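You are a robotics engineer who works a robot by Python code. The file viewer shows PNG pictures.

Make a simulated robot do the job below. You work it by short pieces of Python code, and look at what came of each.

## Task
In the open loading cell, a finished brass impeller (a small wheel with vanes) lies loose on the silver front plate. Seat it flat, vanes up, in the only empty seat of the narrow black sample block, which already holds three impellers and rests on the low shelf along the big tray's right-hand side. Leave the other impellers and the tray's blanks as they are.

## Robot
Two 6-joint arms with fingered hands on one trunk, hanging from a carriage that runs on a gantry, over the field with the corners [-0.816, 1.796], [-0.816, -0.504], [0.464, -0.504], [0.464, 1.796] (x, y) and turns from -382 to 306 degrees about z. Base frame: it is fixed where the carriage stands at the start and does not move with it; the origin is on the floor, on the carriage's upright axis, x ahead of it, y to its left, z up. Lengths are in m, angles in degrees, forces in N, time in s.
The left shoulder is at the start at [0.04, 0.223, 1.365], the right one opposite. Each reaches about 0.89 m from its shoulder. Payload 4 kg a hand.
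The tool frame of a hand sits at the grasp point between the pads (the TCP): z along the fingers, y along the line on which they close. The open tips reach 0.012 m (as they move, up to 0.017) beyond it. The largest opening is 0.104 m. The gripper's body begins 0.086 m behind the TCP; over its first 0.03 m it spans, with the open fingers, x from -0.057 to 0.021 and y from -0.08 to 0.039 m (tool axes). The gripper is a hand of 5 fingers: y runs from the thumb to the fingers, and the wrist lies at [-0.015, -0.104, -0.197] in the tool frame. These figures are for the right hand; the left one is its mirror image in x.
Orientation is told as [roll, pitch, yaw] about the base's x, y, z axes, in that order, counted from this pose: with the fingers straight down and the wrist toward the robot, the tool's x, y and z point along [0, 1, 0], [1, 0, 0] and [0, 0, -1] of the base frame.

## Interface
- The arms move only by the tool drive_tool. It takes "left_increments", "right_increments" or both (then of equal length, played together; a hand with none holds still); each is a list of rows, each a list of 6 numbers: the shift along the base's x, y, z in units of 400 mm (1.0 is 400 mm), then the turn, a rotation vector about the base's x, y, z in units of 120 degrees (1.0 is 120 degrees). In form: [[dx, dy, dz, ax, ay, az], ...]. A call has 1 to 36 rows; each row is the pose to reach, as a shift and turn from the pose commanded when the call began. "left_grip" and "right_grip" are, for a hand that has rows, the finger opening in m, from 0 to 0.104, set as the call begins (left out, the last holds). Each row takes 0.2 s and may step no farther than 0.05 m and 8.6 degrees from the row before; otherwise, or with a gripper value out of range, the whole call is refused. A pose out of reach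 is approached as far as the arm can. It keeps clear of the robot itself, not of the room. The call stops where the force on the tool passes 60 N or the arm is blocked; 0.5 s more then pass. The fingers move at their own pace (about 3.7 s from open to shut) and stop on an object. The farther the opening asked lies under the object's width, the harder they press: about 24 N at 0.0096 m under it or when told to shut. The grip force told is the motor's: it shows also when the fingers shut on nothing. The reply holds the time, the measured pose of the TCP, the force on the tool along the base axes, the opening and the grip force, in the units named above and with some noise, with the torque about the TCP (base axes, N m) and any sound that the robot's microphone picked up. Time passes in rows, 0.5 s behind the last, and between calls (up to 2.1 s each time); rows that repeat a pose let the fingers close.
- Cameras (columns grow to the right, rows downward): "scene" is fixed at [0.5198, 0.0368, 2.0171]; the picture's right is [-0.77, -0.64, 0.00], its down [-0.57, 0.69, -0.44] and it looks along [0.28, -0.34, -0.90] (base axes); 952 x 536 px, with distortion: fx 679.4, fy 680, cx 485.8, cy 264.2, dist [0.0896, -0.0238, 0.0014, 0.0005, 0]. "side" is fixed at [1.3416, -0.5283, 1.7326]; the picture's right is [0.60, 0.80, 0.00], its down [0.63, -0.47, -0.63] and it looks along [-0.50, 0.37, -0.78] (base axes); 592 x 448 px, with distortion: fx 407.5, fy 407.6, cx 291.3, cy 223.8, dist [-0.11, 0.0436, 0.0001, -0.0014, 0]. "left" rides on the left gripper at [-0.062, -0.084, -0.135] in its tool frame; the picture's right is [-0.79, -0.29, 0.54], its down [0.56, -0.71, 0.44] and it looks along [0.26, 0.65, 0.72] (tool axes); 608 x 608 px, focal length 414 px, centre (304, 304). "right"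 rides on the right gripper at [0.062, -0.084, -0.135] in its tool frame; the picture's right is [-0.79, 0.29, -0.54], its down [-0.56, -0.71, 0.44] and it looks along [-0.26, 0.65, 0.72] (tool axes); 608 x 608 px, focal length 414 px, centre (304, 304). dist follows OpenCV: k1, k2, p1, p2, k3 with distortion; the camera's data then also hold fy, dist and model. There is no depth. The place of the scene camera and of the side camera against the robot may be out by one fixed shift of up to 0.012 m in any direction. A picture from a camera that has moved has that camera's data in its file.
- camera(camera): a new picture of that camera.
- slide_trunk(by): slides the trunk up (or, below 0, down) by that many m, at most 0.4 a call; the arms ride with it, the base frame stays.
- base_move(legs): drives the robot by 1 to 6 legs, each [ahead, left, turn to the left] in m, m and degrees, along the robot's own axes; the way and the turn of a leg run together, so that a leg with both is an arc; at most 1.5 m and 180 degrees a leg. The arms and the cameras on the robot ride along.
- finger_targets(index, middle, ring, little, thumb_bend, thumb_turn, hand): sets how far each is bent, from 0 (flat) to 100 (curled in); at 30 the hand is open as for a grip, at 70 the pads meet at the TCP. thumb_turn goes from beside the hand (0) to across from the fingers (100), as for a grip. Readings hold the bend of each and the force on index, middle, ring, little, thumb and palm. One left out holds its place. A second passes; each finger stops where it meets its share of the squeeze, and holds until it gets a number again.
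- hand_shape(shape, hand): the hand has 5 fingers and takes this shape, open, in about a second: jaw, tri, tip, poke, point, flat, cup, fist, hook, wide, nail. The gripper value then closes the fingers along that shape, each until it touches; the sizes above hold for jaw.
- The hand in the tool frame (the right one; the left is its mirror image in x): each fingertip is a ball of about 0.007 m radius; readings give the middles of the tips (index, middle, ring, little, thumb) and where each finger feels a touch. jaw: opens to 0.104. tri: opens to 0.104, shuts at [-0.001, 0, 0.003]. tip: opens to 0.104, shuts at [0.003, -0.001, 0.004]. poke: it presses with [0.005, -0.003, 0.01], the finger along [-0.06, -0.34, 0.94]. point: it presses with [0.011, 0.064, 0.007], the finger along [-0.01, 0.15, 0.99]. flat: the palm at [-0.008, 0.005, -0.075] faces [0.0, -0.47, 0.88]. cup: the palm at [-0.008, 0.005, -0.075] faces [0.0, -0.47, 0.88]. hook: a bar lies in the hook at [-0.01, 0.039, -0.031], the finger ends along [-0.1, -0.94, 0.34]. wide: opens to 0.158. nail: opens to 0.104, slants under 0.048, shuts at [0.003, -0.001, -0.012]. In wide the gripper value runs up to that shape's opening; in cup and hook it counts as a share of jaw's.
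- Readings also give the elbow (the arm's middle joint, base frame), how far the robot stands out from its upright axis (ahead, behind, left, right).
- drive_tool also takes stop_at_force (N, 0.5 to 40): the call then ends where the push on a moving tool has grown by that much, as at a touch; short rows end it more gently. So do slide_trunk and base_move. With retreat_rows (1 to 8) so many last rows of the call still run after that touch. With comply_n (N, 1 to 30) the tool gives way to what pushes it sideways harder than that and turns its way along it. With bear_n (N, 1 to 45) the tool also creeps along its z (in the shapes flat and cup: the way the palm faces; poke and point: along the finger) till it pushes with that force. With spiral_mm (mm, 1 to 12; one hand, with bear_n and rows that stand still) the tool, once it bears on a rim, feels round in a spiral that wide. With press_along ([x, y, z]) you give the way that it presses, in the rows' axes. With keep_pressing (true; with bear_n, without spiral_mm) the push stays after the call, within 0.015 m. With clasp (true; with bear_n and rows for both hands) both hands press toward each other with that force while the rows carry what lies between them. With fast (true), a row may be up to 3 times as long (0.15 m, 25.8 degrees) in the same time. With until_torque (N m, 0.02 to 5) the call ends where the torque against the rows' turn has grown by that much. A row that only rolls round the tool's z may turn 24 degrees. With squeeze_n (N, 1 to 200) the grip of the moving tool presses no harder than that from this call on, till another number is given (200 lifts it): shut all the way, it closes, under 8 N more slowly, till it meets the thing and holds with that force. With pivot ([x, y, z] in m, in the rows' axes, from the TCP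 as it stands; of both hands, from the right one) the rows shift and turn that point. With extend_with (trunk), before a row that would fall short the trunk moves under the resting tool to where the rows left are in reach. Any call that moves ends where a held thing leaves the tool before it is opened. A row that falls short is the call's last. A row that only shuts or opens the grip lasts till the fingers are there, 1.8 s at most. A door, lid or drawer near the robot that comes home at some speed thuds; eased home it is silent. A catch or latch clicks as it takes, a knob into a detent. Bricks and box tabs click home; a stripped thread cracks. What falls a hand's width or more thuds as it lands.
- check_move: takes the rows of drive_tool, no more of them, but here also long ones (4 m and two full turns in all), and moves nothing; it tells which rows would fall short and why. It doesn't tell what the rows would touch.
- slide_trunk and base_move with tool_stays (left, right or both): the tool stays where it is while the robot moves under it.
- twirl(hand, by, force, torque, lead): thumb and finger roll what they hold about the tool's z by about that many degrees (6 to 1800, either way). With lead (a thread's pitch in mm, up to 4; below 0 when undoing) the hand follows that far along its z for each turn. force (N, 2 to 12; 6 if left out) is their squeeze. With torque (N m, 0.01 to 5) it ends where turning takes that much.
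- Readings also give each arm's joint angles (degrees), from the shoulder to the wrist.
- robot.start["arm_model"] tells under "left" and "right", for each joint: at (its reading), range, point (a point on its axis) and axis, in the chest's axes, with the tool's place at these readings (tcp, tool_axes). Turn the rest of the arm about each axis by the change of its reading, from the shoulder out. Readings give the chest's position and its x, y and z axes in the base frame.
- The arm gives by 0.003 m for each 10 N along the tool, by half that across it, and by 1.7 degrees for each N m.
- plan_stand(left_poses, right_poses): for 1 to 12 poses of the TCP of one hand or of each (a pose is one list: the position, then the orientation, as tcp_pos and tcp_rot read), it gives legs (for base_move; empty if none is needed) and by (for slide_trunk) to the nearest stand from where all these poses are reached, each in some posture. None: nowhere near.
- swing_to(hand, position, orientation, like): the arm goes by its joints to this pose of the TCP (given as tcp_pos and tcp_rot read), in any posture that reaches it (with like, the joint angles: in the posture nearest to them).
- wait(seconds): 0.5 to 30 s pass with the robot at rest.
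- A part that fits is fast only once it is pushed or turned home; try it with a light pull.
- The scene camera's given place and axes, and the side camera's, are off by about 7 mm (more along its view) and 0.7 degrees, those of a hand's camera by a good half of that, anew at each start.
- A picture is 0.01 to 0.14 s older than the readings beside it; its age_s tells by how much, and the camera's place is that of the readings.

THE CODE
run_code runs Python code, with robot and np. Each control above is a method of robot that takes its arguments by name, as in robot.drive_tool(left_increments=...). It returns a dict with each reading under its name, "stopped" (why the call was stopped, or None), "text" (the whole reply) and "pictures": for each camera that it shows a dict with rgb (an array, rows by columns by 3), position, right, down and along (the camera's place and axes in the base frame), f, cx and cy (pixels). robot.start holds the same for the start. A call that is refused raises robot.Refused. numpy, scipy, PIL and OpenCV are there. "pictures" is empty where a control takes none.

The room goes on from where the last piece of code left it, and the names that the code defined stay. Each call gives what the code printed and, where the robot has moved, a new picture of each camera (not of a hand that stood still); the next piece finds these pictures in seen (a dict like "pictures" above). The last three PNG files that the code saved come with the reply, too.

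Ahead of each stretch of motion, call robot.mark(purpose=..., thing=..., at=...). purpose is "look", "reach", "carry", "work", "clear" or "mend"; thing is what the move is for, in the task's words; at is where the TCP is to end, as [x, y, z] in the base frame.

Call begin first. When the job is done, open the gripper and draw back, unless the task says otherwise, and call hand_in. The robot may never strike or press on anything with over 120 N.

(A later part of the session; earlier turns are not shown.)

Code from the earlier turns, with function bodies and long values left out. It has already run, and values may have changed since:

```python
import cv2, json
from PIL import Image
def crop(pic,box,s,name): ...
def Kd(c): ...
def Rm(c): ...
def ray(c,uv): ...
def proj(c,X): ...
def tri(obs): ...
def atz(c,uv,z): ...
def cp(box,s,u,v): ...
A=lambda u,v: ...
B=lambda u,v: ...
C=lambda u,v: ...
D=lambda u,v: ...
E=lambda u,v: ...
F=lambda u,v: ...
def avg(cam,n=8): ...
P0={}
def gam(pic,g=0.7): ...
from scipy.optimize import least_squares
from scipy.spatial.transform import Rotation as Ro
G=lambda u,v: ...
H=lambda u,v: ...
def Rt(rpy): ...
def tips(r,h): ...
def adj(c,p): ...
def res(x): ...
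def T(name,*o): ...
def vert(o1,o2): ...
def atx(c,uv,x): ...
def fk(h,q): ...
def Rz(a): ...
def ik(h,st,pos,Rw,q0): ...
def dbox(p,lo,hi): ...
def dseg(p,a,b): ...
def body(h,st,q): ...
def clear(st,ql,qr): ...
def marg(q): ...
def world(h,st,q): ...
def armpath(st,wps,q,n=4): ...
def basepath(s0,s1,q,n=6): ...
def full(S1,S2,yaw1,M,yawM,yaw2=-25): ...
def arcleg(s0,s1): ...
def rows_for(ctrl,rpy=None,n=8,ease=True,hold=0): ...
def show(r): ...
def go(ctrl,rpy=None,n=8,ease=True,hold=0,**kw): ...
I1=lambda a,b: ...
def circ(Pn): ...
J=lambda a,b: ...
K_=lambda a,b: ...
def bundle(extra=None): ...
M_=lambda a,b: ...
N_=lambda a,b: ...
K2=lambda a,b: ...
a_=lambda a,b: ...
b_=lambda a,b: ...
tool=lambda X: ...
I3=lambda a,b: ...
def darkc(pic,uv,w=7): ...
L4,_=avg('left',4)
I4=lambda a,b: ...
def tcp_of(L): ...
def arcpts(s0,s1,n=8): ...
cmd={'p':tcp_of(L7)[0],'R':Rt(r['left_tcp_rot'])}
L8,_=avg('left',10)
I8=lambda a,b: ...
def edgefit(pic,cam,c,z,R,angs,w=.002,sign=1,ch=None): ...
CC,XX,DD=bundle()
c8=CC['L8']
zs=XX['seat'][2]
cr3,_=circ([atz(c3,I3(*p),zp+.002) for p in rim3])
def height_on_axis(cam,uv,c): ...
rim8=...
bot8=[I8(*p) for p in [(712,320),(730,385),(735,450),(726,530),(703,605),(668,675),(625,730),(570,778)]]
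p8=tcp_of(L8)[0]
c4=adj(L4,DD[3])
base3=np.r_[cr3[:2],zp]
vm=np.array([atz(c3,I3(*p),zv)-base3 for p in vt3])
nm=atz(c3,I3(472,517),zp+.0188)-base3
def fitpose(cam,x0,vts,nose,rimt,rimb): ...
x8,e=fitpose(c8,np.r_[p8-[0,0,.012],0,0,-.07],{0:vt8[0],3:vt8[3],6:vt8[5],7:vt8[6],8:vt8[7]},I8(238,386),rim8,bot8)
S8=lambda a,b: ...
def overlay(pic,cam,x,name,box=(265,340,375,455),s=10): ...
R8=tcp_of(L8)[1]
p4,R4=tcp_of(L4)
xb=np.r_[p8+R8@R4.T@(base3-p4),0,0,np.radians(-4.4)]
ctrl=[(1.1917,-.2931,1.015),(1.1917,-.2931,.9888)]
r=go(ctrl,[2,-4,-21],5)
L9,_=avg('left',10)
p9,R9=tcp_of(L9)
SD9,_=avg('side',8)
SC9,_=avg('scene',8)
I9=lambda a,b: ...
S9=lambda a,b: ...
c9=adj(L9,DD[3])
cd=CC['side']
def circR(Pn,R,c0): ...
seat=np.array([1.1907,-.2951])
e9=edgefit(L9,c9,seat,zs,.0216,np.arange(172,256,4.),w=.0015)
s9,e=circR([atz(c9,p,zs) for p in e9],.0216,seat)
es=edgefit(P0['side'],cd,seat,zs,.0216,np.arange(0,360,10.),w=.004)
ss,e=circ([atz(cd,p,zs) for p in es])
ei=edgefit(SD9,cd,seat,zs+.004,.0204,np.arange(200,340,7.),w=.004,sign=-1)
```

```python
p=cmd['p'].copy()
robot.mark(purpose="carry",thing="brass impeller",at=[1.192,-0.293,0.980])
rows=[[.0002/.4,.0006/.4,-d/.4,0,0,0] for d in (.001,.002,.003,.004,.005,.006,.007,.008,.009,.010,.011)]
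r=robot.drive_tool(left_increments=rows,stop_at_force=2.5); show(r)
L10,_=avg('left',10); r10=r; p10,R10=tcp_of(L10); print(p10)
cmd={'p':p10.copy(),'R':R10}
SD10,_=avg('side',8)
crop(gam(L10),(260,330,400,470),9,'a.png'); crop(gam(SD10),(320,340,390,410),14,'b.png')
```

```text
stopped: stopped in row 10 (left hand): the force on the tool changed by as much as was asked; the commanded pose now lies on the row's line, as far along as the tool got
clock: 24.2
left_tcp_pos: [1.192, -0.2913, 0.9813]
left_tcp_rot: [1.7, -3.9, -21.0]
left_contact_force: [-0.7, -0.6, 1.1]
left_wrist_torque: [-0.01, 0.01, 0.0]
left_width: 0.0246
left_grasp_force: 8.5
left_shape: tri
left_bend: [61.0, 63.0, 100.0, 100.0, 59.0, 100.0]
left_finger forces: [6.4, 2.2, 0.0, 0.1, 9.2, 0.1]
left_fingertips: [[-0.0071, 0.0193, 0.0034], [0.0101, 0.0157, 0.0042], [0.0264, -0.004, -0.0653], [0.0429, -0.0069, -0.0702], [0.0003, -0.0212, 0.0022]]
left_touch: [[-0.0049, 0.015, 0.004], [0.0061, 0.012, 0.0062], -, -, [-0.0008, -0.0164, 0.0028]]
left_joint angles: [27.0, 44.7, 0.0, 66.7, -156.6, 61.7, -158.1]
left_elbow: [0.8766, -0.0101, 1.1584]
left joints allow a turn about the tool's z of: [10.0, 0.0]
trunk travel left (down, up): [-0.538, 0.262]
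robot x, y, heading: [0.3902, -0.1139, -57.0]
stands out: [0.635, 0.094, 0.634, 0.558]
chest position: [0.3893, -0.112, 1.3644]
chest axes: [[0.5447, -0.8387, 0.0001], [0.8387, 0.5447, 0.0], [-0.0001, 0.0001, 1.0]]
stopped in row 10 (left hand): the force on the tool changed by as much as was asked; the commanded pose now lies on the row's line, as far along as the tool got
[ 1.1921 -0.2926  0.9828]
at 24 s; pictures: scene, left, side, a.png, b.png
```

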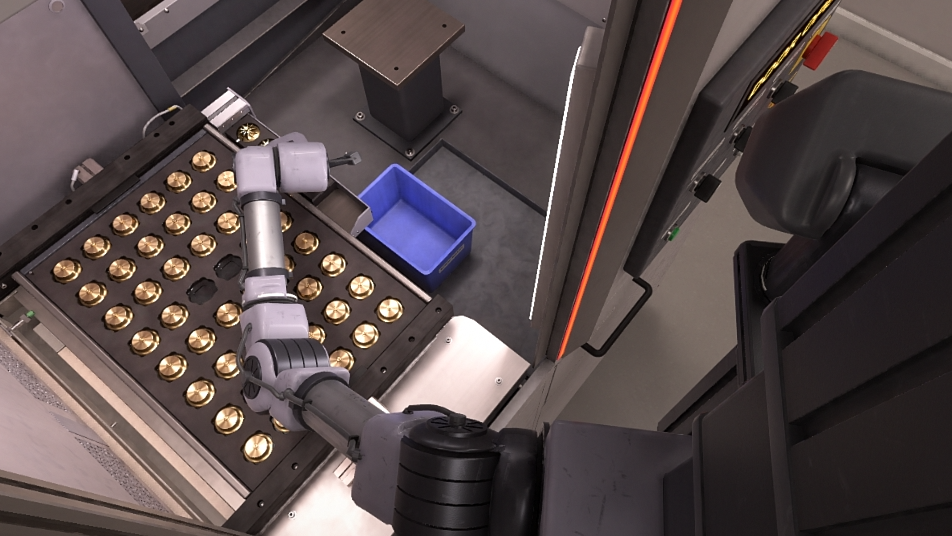

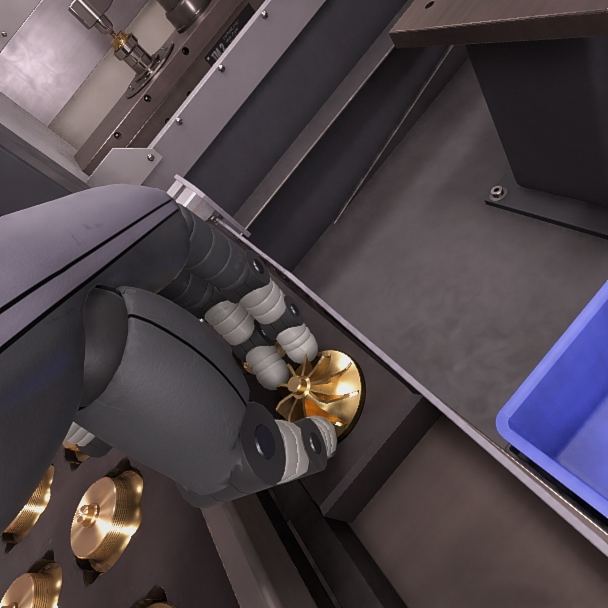

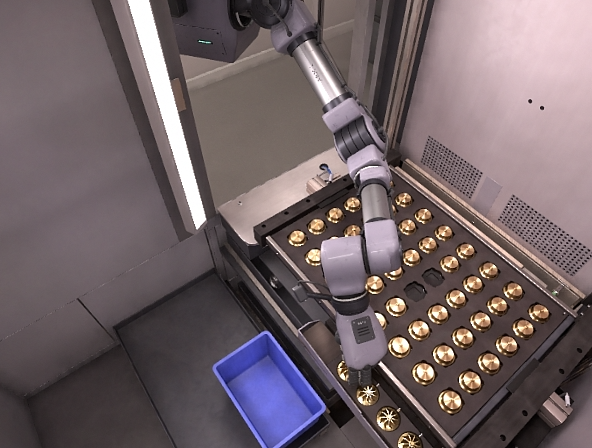

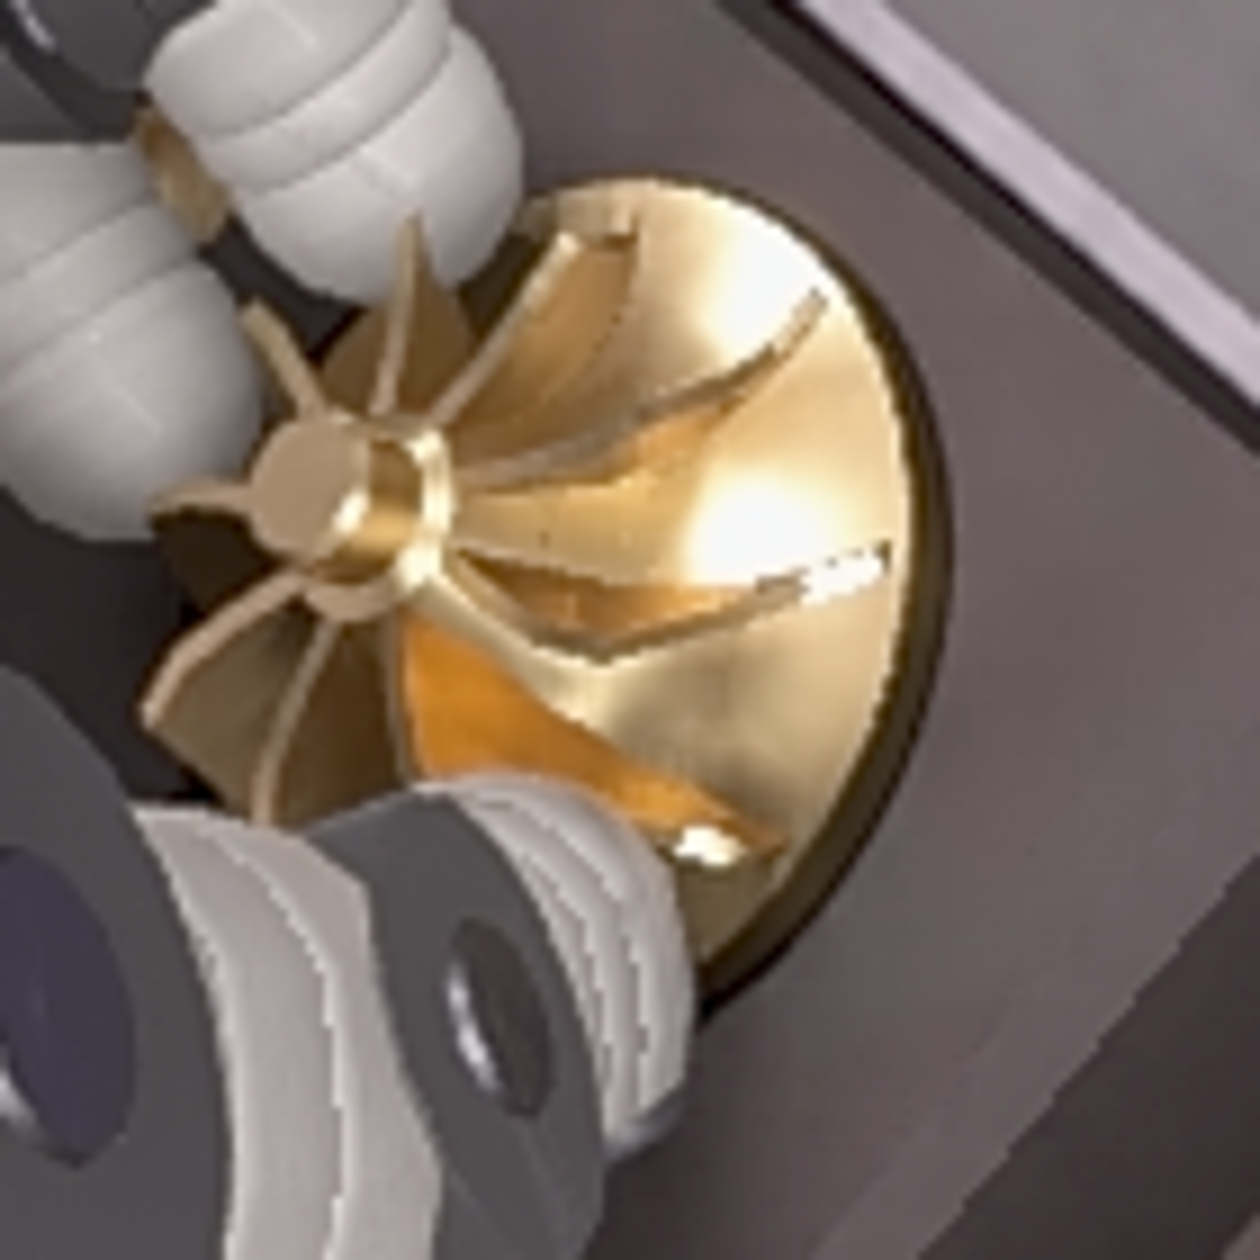

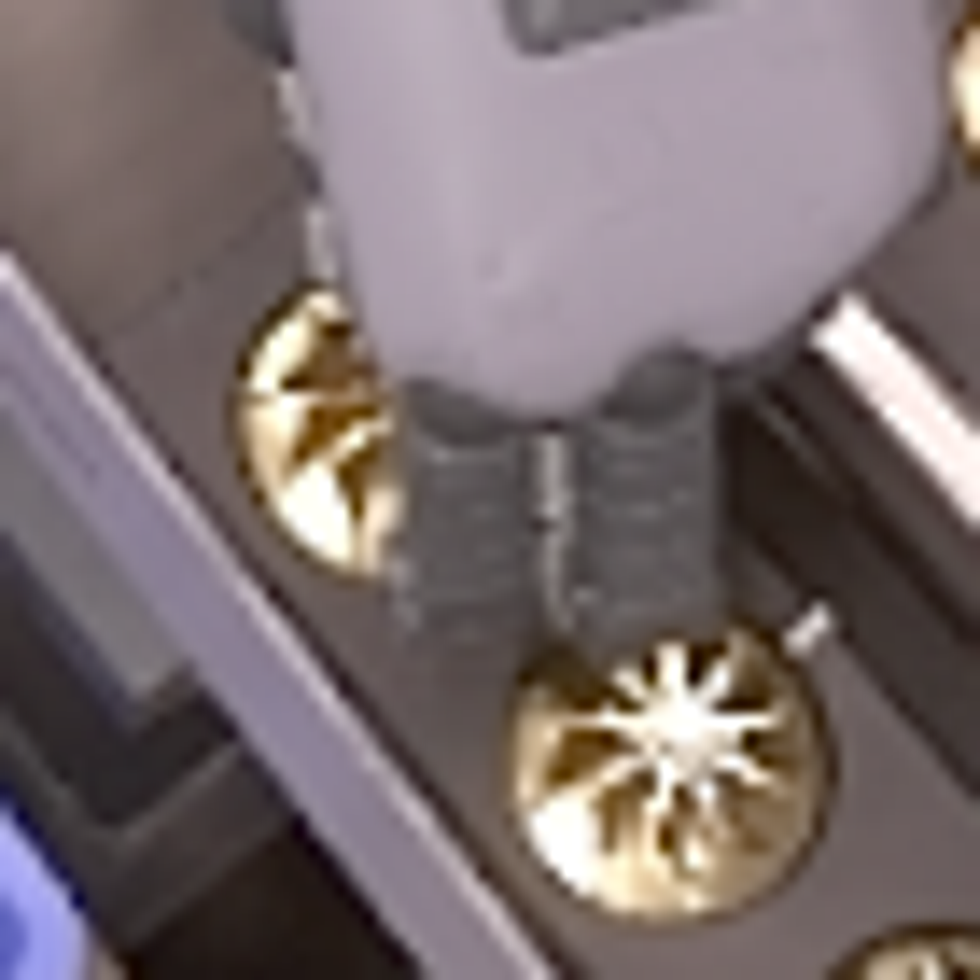

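```python
c10=adj(L10,DD[3])
e10=edgefit(L10,c10,s9,zs,.0216,np.arange(176,310,4.),w=.001)
s10,e=circR([atz(c10,p,zs) for p in e10],.0216,seat); print('seat in L10',s10,e)
rim10=[I9(*p) for p in [(560,196),(640,178),(720,194),(790,243),(850,315),(895,410),(910,510),(904,620),(880,715),(840,800),(785,880),(720,945),(335,340)]]
for h in (-.001,0,.001,.002,.003):
    a2=circR([atz(c10,p,zs+h) for p in rim10],.0204,seat); print('top at',h,a2[0]-s10,a2[1])
ei=edgefit(SD10,cd,seat,zs,.0204,np.arange(200,340,7.),w=.004,sign=-1)
for h in (0,.002): print(h,circR([atz(cd,p,zs+h) for p in ei],.0204,seat)[0]-ss[:2])
```

```text
seat in L10 [ 1.19   -0.2949] 0.29
top at -0.001 [ 0.0022 -0.0002] 0.29
top at 0 [ 0.0014 -0.0002] 0.26
top at 0.001 [ 0.0007 -0.0003] 0.25
top at 0.002 [-0.0001 -0.0003] 0.25
top at 0.003 [-0.0008 -0.0003] 0.27
0 [ 0.0006 -0.0002]
0.002 [ 0.001  -0.0007]
at 24 s; pictures: none, as the robot has not moved
```

```python
robot.mark(purpose="clear",thing="brass impeller",at=[1.192,-0.293,0.984])
r=go([cmd['p']+[-.0003,0,.0006]],None,1,hold=3,left_grip=0.035)
L11,_=avg('left',8); r11=r; p11,R11=tcp_of(L11); print(p11)
SD11,_=avg('side',8)
crop(gam(L11),(260,330,400,470),9,'a.png'); crop(gam(SD11),(320,340,390,410),14,'b.png')
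```

```text
stopped: None
clock: 26.4
left_tcp_pos: [1.1921, -0.2923, 0.9827]
left_tcp_rot: [1.8, -3.8, -21.0]
left_contact_force: [-1.1, -0.4, 2.4]
left_mean force: [0.21, 0.26, 2.4]
left_wrist_torque: [0.05, 0.09, -0.02]
left_width: 0.0356
left_grasp_force: 0.0
left_shape: tri
left_bend: [57.0, 59.0, 100.0, 100.0, 55.0, 100.0]
left_finger forces: [0.1, 0.1, 0.1, 0.0, 2.9, 0.0]
left_fingertips: [[-0.0081, 0.0235, 0.0038], [0.0109, 0.0205, 0.0044], [0.0264, -0.004, -0.0653], [0.0429, -0.0069, -0.0702], [-0.0003, -0.028, 0.0028]]
left_touch: [-, -, -, -, [-0.0041, -0.0301, 0.0125]]
left_joint angles: [27.0, 44.8, 0.0, 67.0, -156.5, 62.0, -158.1]
left_elbow: [0.8751, -0.0083, 1.1615]
left joints allow a turn about the tool's z of: [10.0, 0.0]
trunk travel left (down, up): [-0.538, 0.262]
robot x, y, heading: [0.3902, -0.1139, -57.0]
stands out: [0.638, 0.094, 0.633, 0.558]
chest position: [0.3893, -0.1119, 1.3644]
chest axes: [[0.5447, -0.8386, 0.0001], [0.8386, 0.5447, 0.0001], [-0.0002, 0.0, 1.0]]
[ 1.1924 -0.2921  0.9824]
at 26 s; pictures: scene, left, side, a.png, b.png
```

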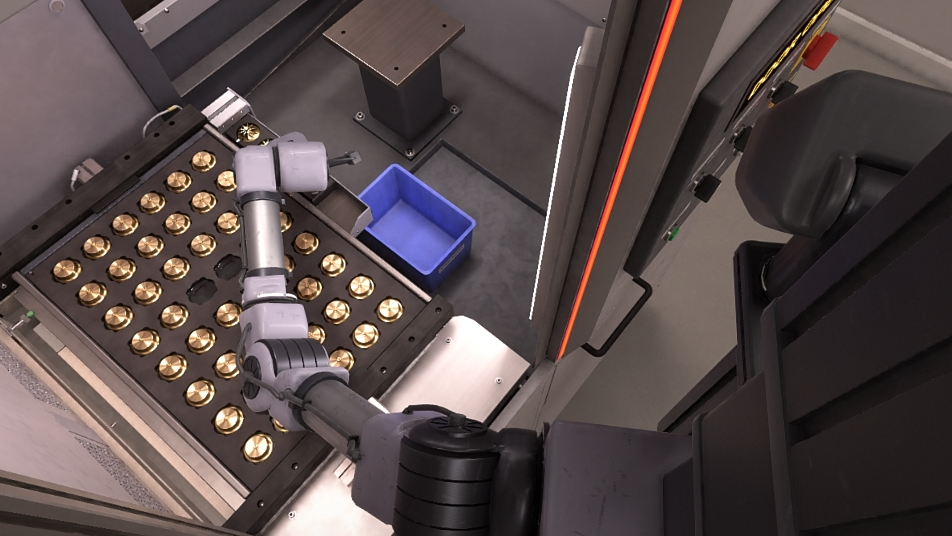

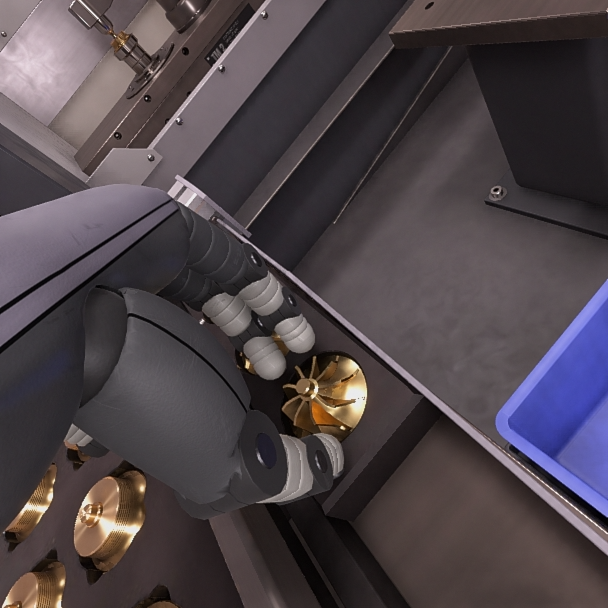

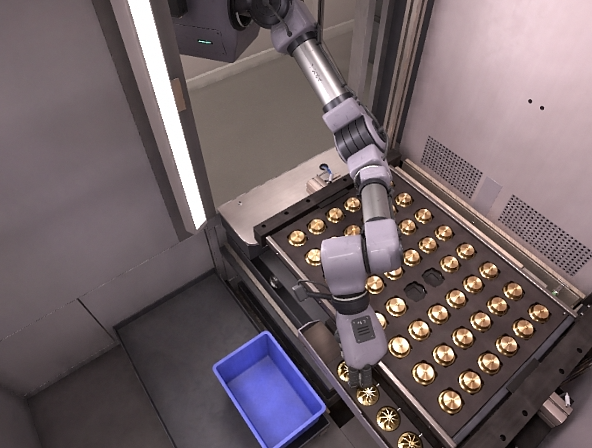

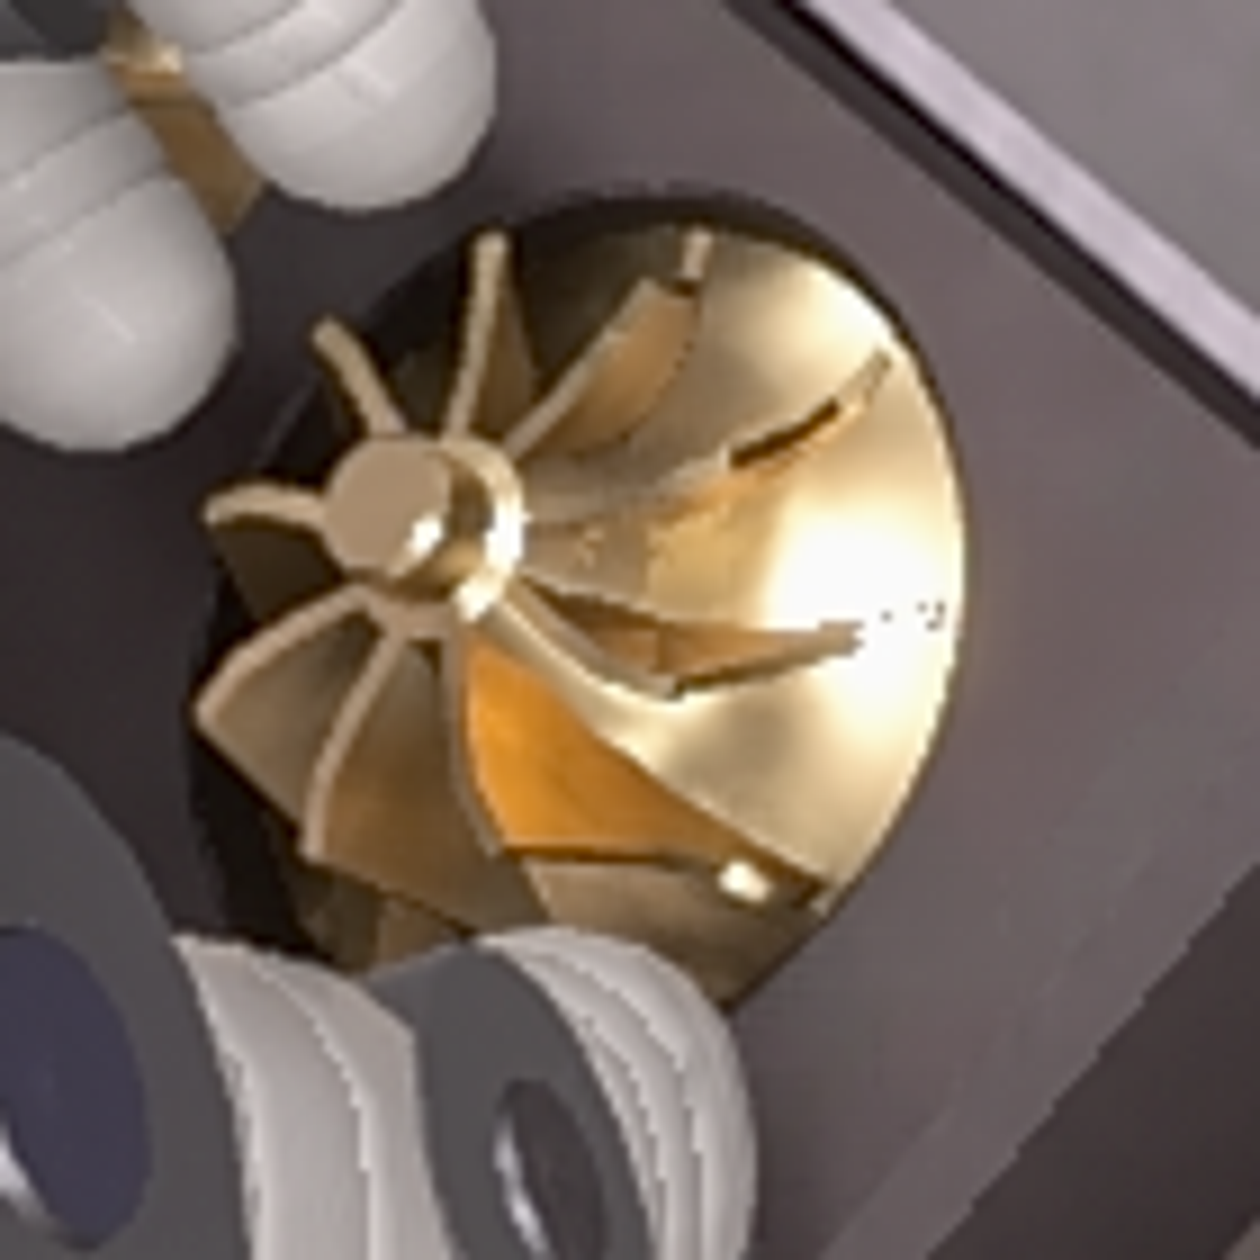

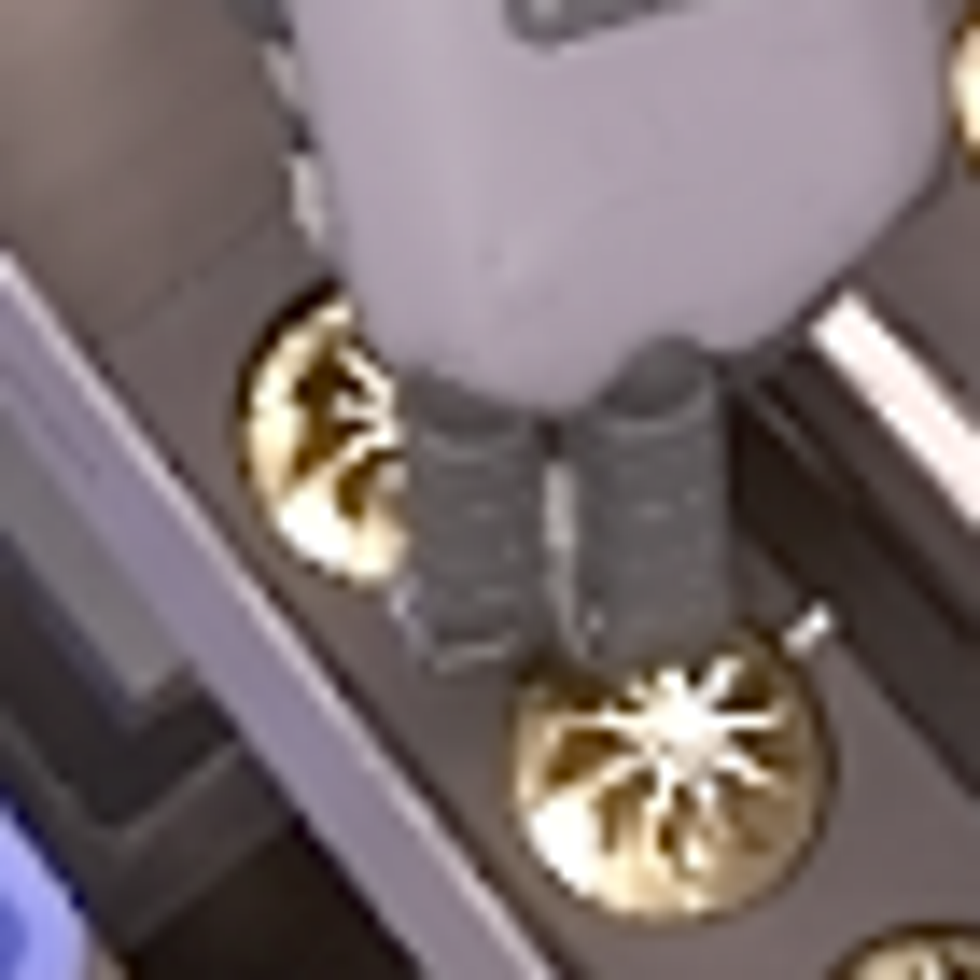

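```python
robot.mark(purpose="clear",thing="brass impeller",at=[1.188,-0.294,1.035])
p=cmd['p'].copy()
r=go([p+[0,0,.03],(1.188,-.294,1.035)],[0,-2,-21],4)
L12,_=avg('left',8); r12=r; c12=adj(L12,DD[3])
u=proj(c12,[1.1907,-.2951,.975])[0].astype(int); bx12=(u[0]-65,u[1]-65)
crop(gam(L12),(bx12[0],bx12[1],bx12[0]+130,bx12[1]+130),9,'a.png')
c11=adj(L11,DD[3])
x11,e=fitpose(c11,np.r_[seat,zs-.007,0,0,-.12],{0:I9(492,236),1:I9(655,285),3:I9(672,690),4:I9(500,850),5:I9(313,858),6:I9(203,718),7:I9(208,517),8:I9(322,325)},I9(388,508),[I9(*p) for p in [(620,232),(700,226),(790,252),(850,298),(295,915)]],[])
print(x11[:3]-np.r_[s10,zs],np.degrees(x11[3:]),e)
```

```text
stopped: None
clock: 27.6
left_tcp_pos: [1.1869, -0.2935, 1.0334]
left_tcp_rot: [0.2, -2.2, -20.9]
left_contact_force: [0.2, -0.3, 0.8]
left_wrist_torque: [0.03, 0.03, 0.02]
left_width: 0.0354
left_grasp_force: 0.0
left_shape: tri
left_bend: [57.0, 57.0, 95.0, 96.0, 56.0, 100.0]
left_finger forces: [0.1, 0.0, 0.0, 0.1, 0.1, 0.0]
left_fingertips: [[-0.0081, 0.0235, 0.0038], [0.0101, 0.0239, 0.0043], [0.0259, -0.0076, -0.056], [0.0416, -0.0094, -0.0624], [0.0006, -0.0256, 0.003]]
left_joint angles: [29.7, 47.7, 0.0, 71.0, -152.7, 69.5, -158.0]
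left_elbow: [0.8866, -0.0033, 1.1774]
left joints allow a turn about the tool's z of: [10.0, -10.0]
trunk travel left (down, up): [-0.538, 0.262]
robot x, y, heading: [0.3902, -0.1139, -57.0]
stands out: [0.637, 0.094, 0.632, 0.558]
chest position: [0.3892, -0.1118, 1.3644]
chest axes: [[0.5447, -0.8386, -0.0001], [0.8386, 0.5447, 0.0], [0.0, -0.0001, 1.0]]
[ 0.0021  0.0004 -0.0073] [ 1.531  -1.7742 -7.0119] 0.3575651224343886
at 28 s; pictures: scene, left, side, a.png
```

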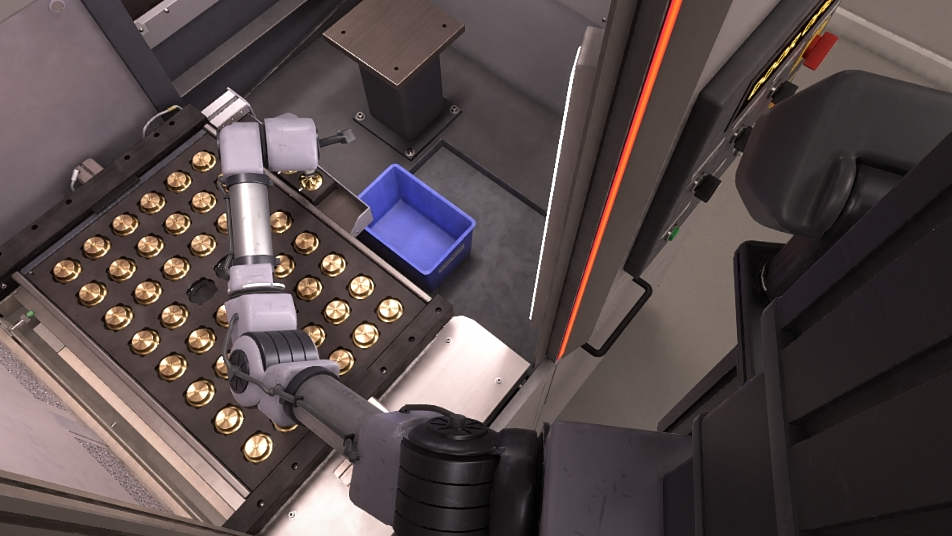

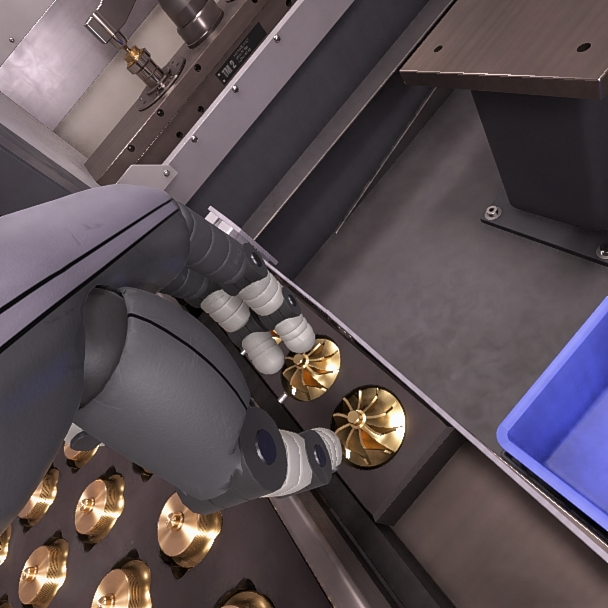

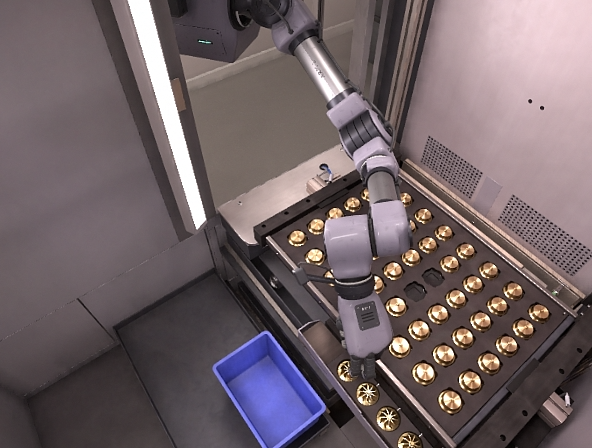

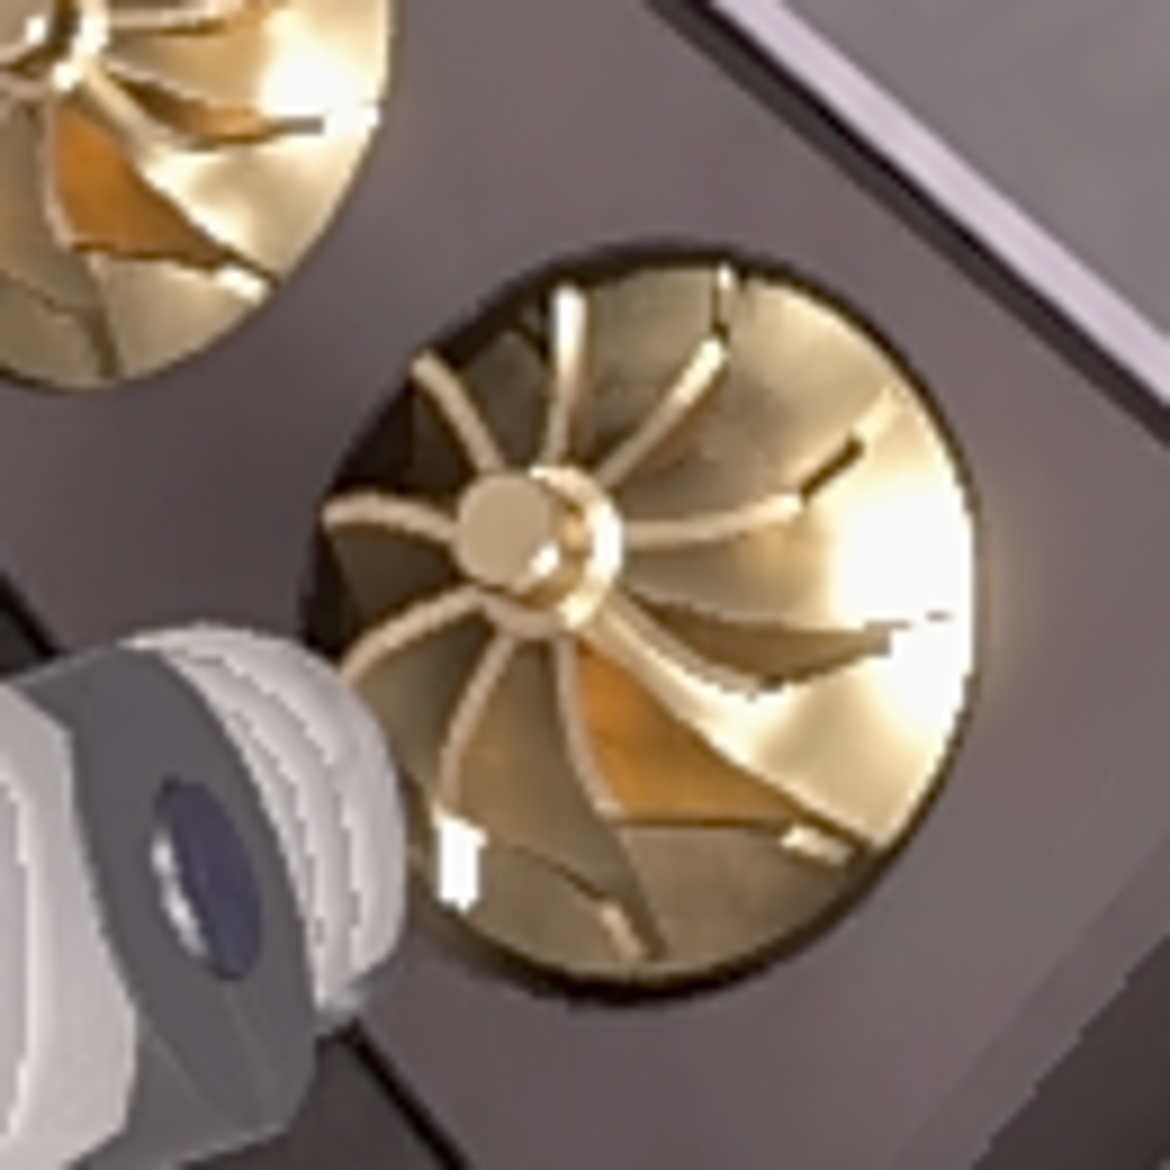

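```python
stB=np.array([.3892,-.1118,1.3644,-57.]); end=np.array([1.07,-.30,1.10])
chk=armpath(stB,[(cmd['p'],-21),(end,-26)],np.array(r['left_joint angles']),4); print(chk)
assert chk[1]>3 and chk[2][0]>.03
robot.mark(purpose="clear",thing="brass impeller",at=list(map(float,end)))
r=go([(1.18,-.295,1.075),end],[0,0,-26],7,left_grip=0.08)
SDf,_=avg('side',8); SCf,_=avg('scene',8)
crop(SDf,(320,340,440,448),9,'a.png'); crop(SCf,(220,105,340,213),9,'b.png')
I12=lambda a,b:cp(bx12,9,a,b)
x12,e=fitpose(c12,np.r_[seat,zs-.007,0,0,-.12],{0:I12(568,290),1:I12(712,345),2:I12(798,505),3:I12(755,692),4:I12(615,818),5:I12(447,818),7:I12(325,515),8:I12(420,358)},I12(506,529),[I12(*p) for p in [(620,272),(700,262),(790,290),(870,350),(930,440),(640,974),(560,966),(490,930),(720,962)]],[])
print(x12[:3]-np.r_[seat,zs],np.degrees(x12[3:]),e)
```

```text
(array([  22.8246,   53.7371,    0.    ,   98.8205, -145.1143,   87.69  , -146.1169]), 14, (0.049, 'trunk', 'cab'))
stopped: None
clock: 29.5
left_tcp_pos: [1.0684, -0.2997, 1.0993]
left_tcp_rot: [0.3, -0.4, -26.0]
left_contact_force: [-0.2, -0.5, -0.4]
left_wrist_torque: [0.01, -0.01, 0.0]
left_width: 0.0789
left_grasp_force: 0.0
left_shape: tri
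left_bend: [39.0, 40.0, 95.0, 96.0, 40.0, 99.0]
left_finger forces: [0.0, 0.0, 0.0, 0.1, 0.0, 0.0]
left_fingertips: [[-0.01, 0.0465, 0.0039], [0.01, 0.0472, 0.0042], [0.0259, -0.0076, -0.056], [0.0416, -0.0094, -0.0624], [-0.0005, -0.0474, 0.0031]]
left_joint angles: [22.3, 54.0, 0.0, 99.4, -145.4, 87.4, -145.7]
left_elbow: [0.8884, 0.0408, 1.1883]
left joints allow a turn about the tool's z of: [20.0, -20.0]
trunk travel left (down, up): [-0.538, 0.262]
robot x, y, heading: [0.3902, -0.1139, -57.0]
stands out: [0.589, 0.094, 0.573, 0.558]
chest position: [0.3893, -0.1119, 1.3644]
chest axes: [[0.5447, -0.8386, 0.0], [0.8386, 0.5447, 0.0001], [-0.0001, 0.0, 1.0]]
[ 0.0008 -0.0002 -0.0059] [ 1.6459 -2.4458 -7.0373] 0.36455304844396824
at 29 s; pictures: scene, left, side, a.png, b.png
```

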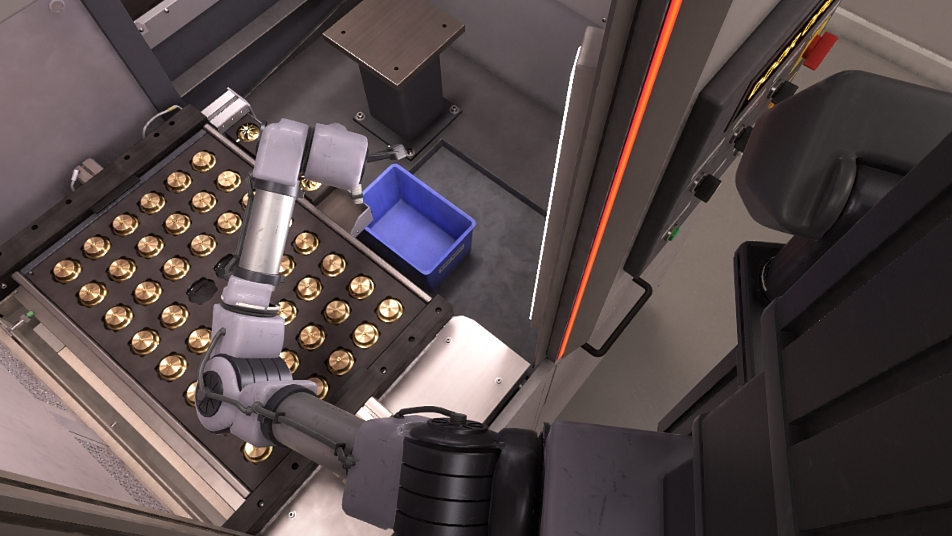

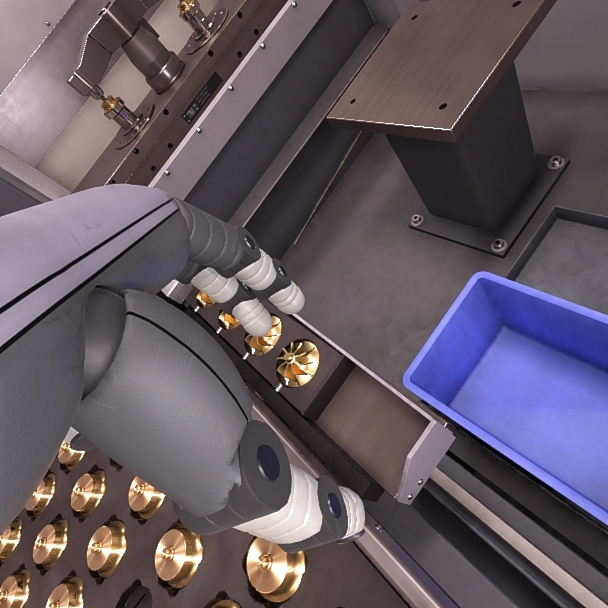

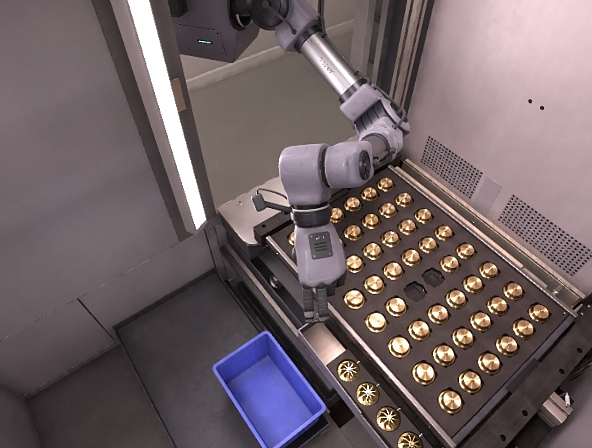

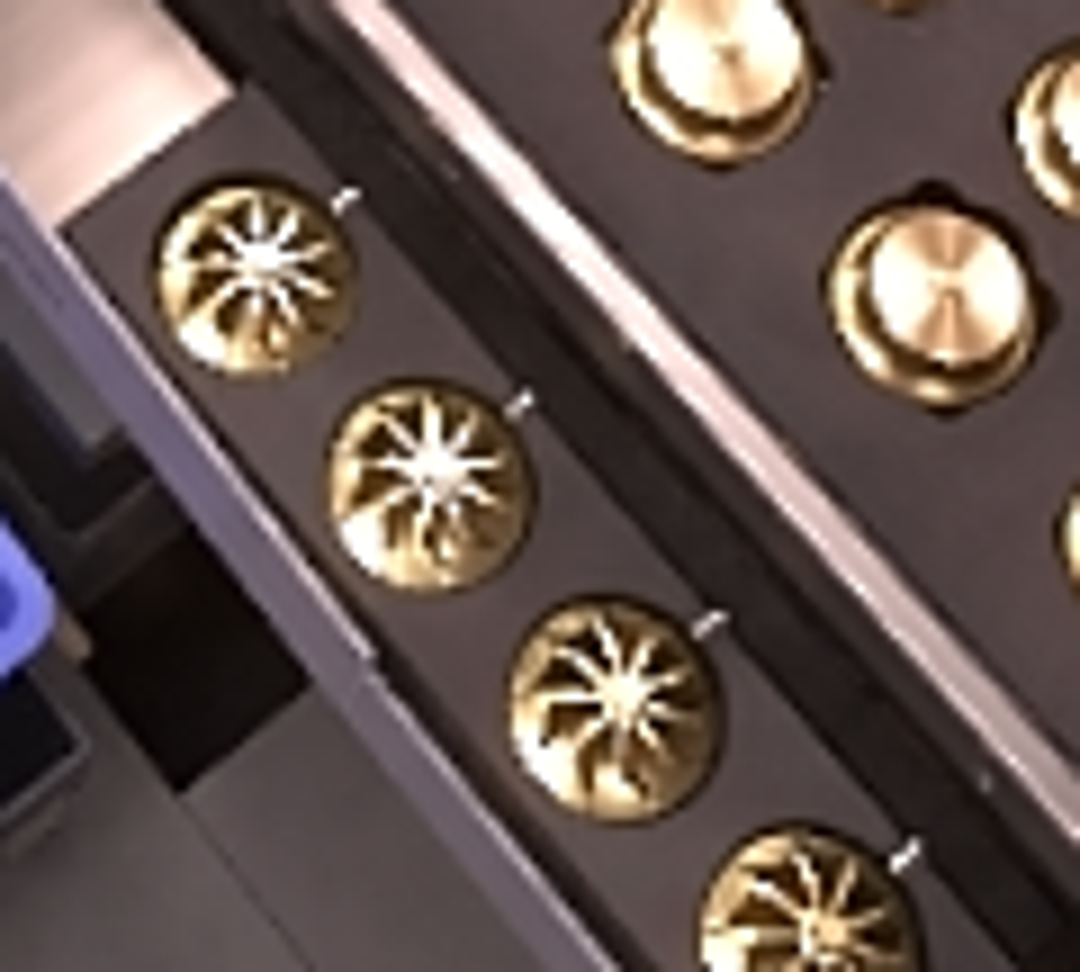

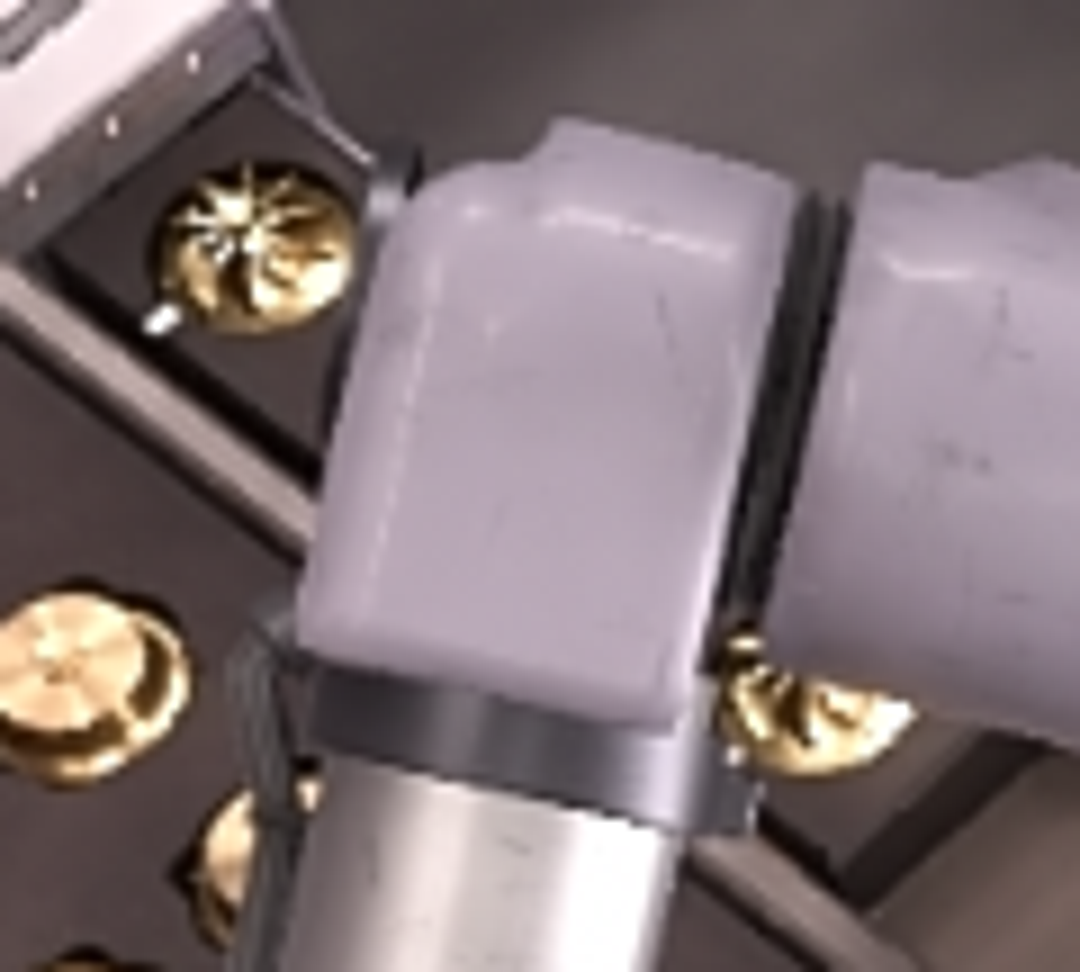

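```python
crop(gam(L12),(270,325,350,405),12,'a.png')
Sf=lambda a,b:cp((320,340),9,a,b)
print('new',tri([(c12,I12(506,529)),(cd,Sf(263,260))]))
print('neighbour',tri([(c12,(300.3,359.8)),(cd,Sf(433,468))]))
d=np.abs(SDf['rgb'].astype(int)-P0['side']['rgb']).max(2)
Image.fromarray(np.clip(d*3,0,255).astype(np.uint8)).resize((1184,896)).save('b.png')
```

```text
new (array([ 1.1922, -0.2952,  0.9837]), [array([ 0.2, -0.1]), array([ 0., -0.])])
neighbour (array([ 1.2452, -0.2957,  0.982 ]), [array([-0.,  0.]), array([-0.,  0.])])
at 29 s; pictures: a.png, b.png
```

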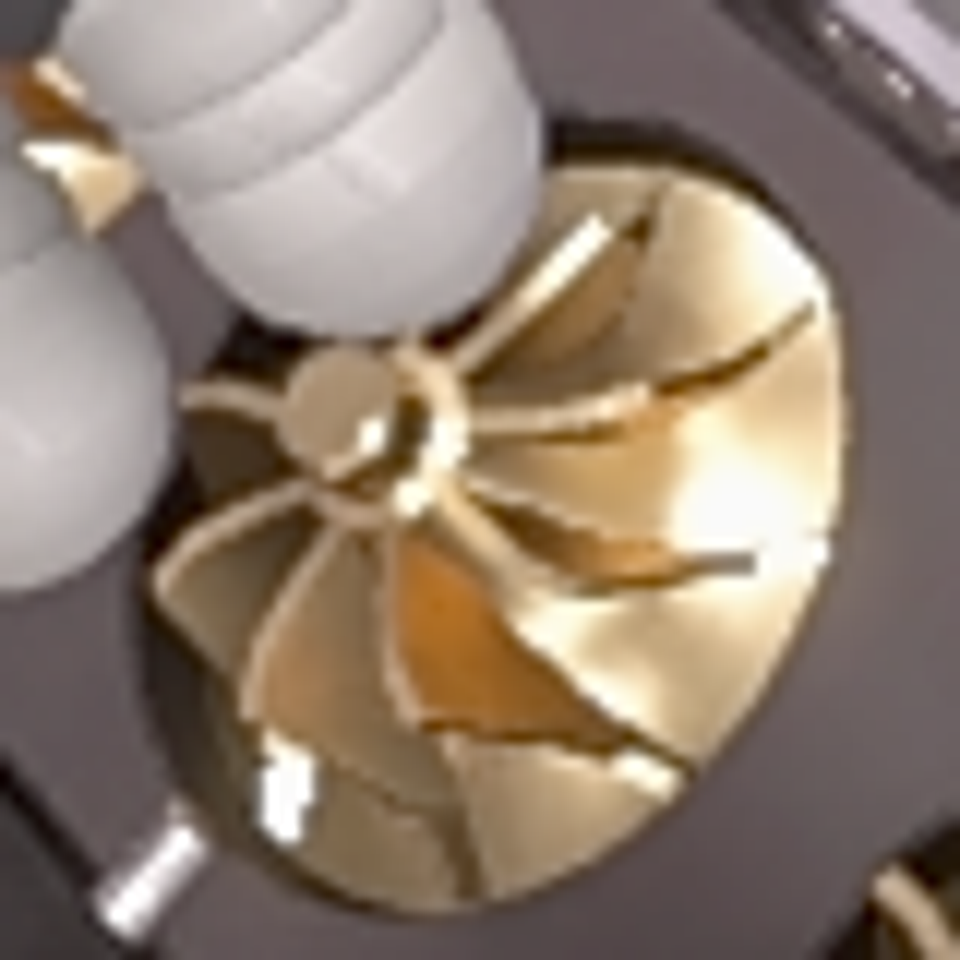

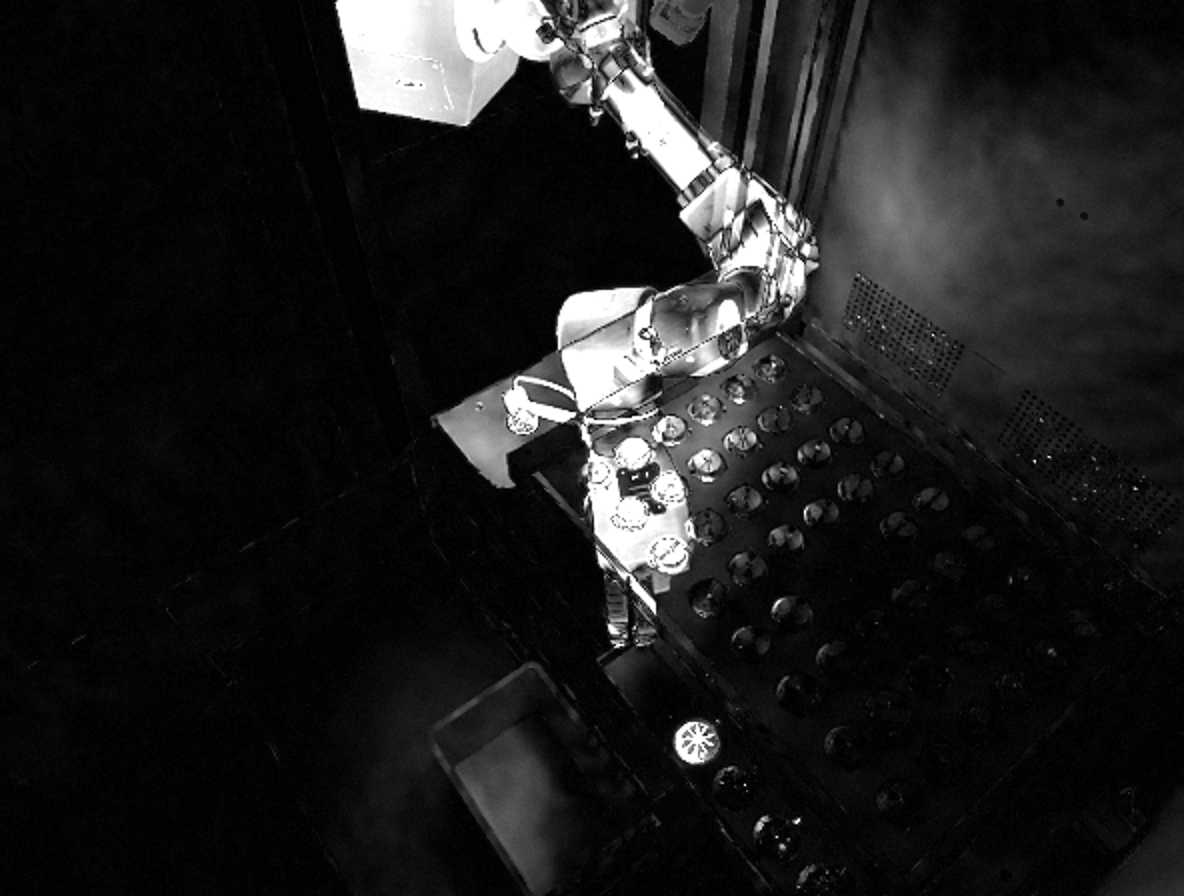

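```python
Z=lambda a,b:cp((270,325),12,a,b)
print('neighbour',tri([(c12,Z(338,408)),(cd,Sf(433,468))]))
xn,e=fitpose(c12,np.r_[1.2458,-.2951,zs-.007,0,0,-.12],{1:Z(600,225),2:Z(650,397),3:Z(570,597),4:Z(415,722),5:Z(252,712),6:Z(163,585),7:Z(186,398)},Z(338,408),[Z(*p) for p in [(560,170),(630,163),(700,178),(760,212),(380,900),(290,862)]],[])
print(xn[:3],np.degrees(xn[3:]),'| new',x12[:3],np.degrees(x12[3:]))
```

```text
neighbour (array([ 1.2455, -0.2958,  0.984 ]), [array([ 0.6, -0.4]), array([ 0.2, -0.1])])
[ 1.2434 -0.2959  0.9678] [  1.0686  -0.383  -13.1687] | new [ 1.1915 -0.2953  0.9674] [ 1.6459 -2.4458 -7.0373]
at 29 s; pictures: none, as the robot has not moved
```

Request:
hand_in()

```text
Handed in.
```

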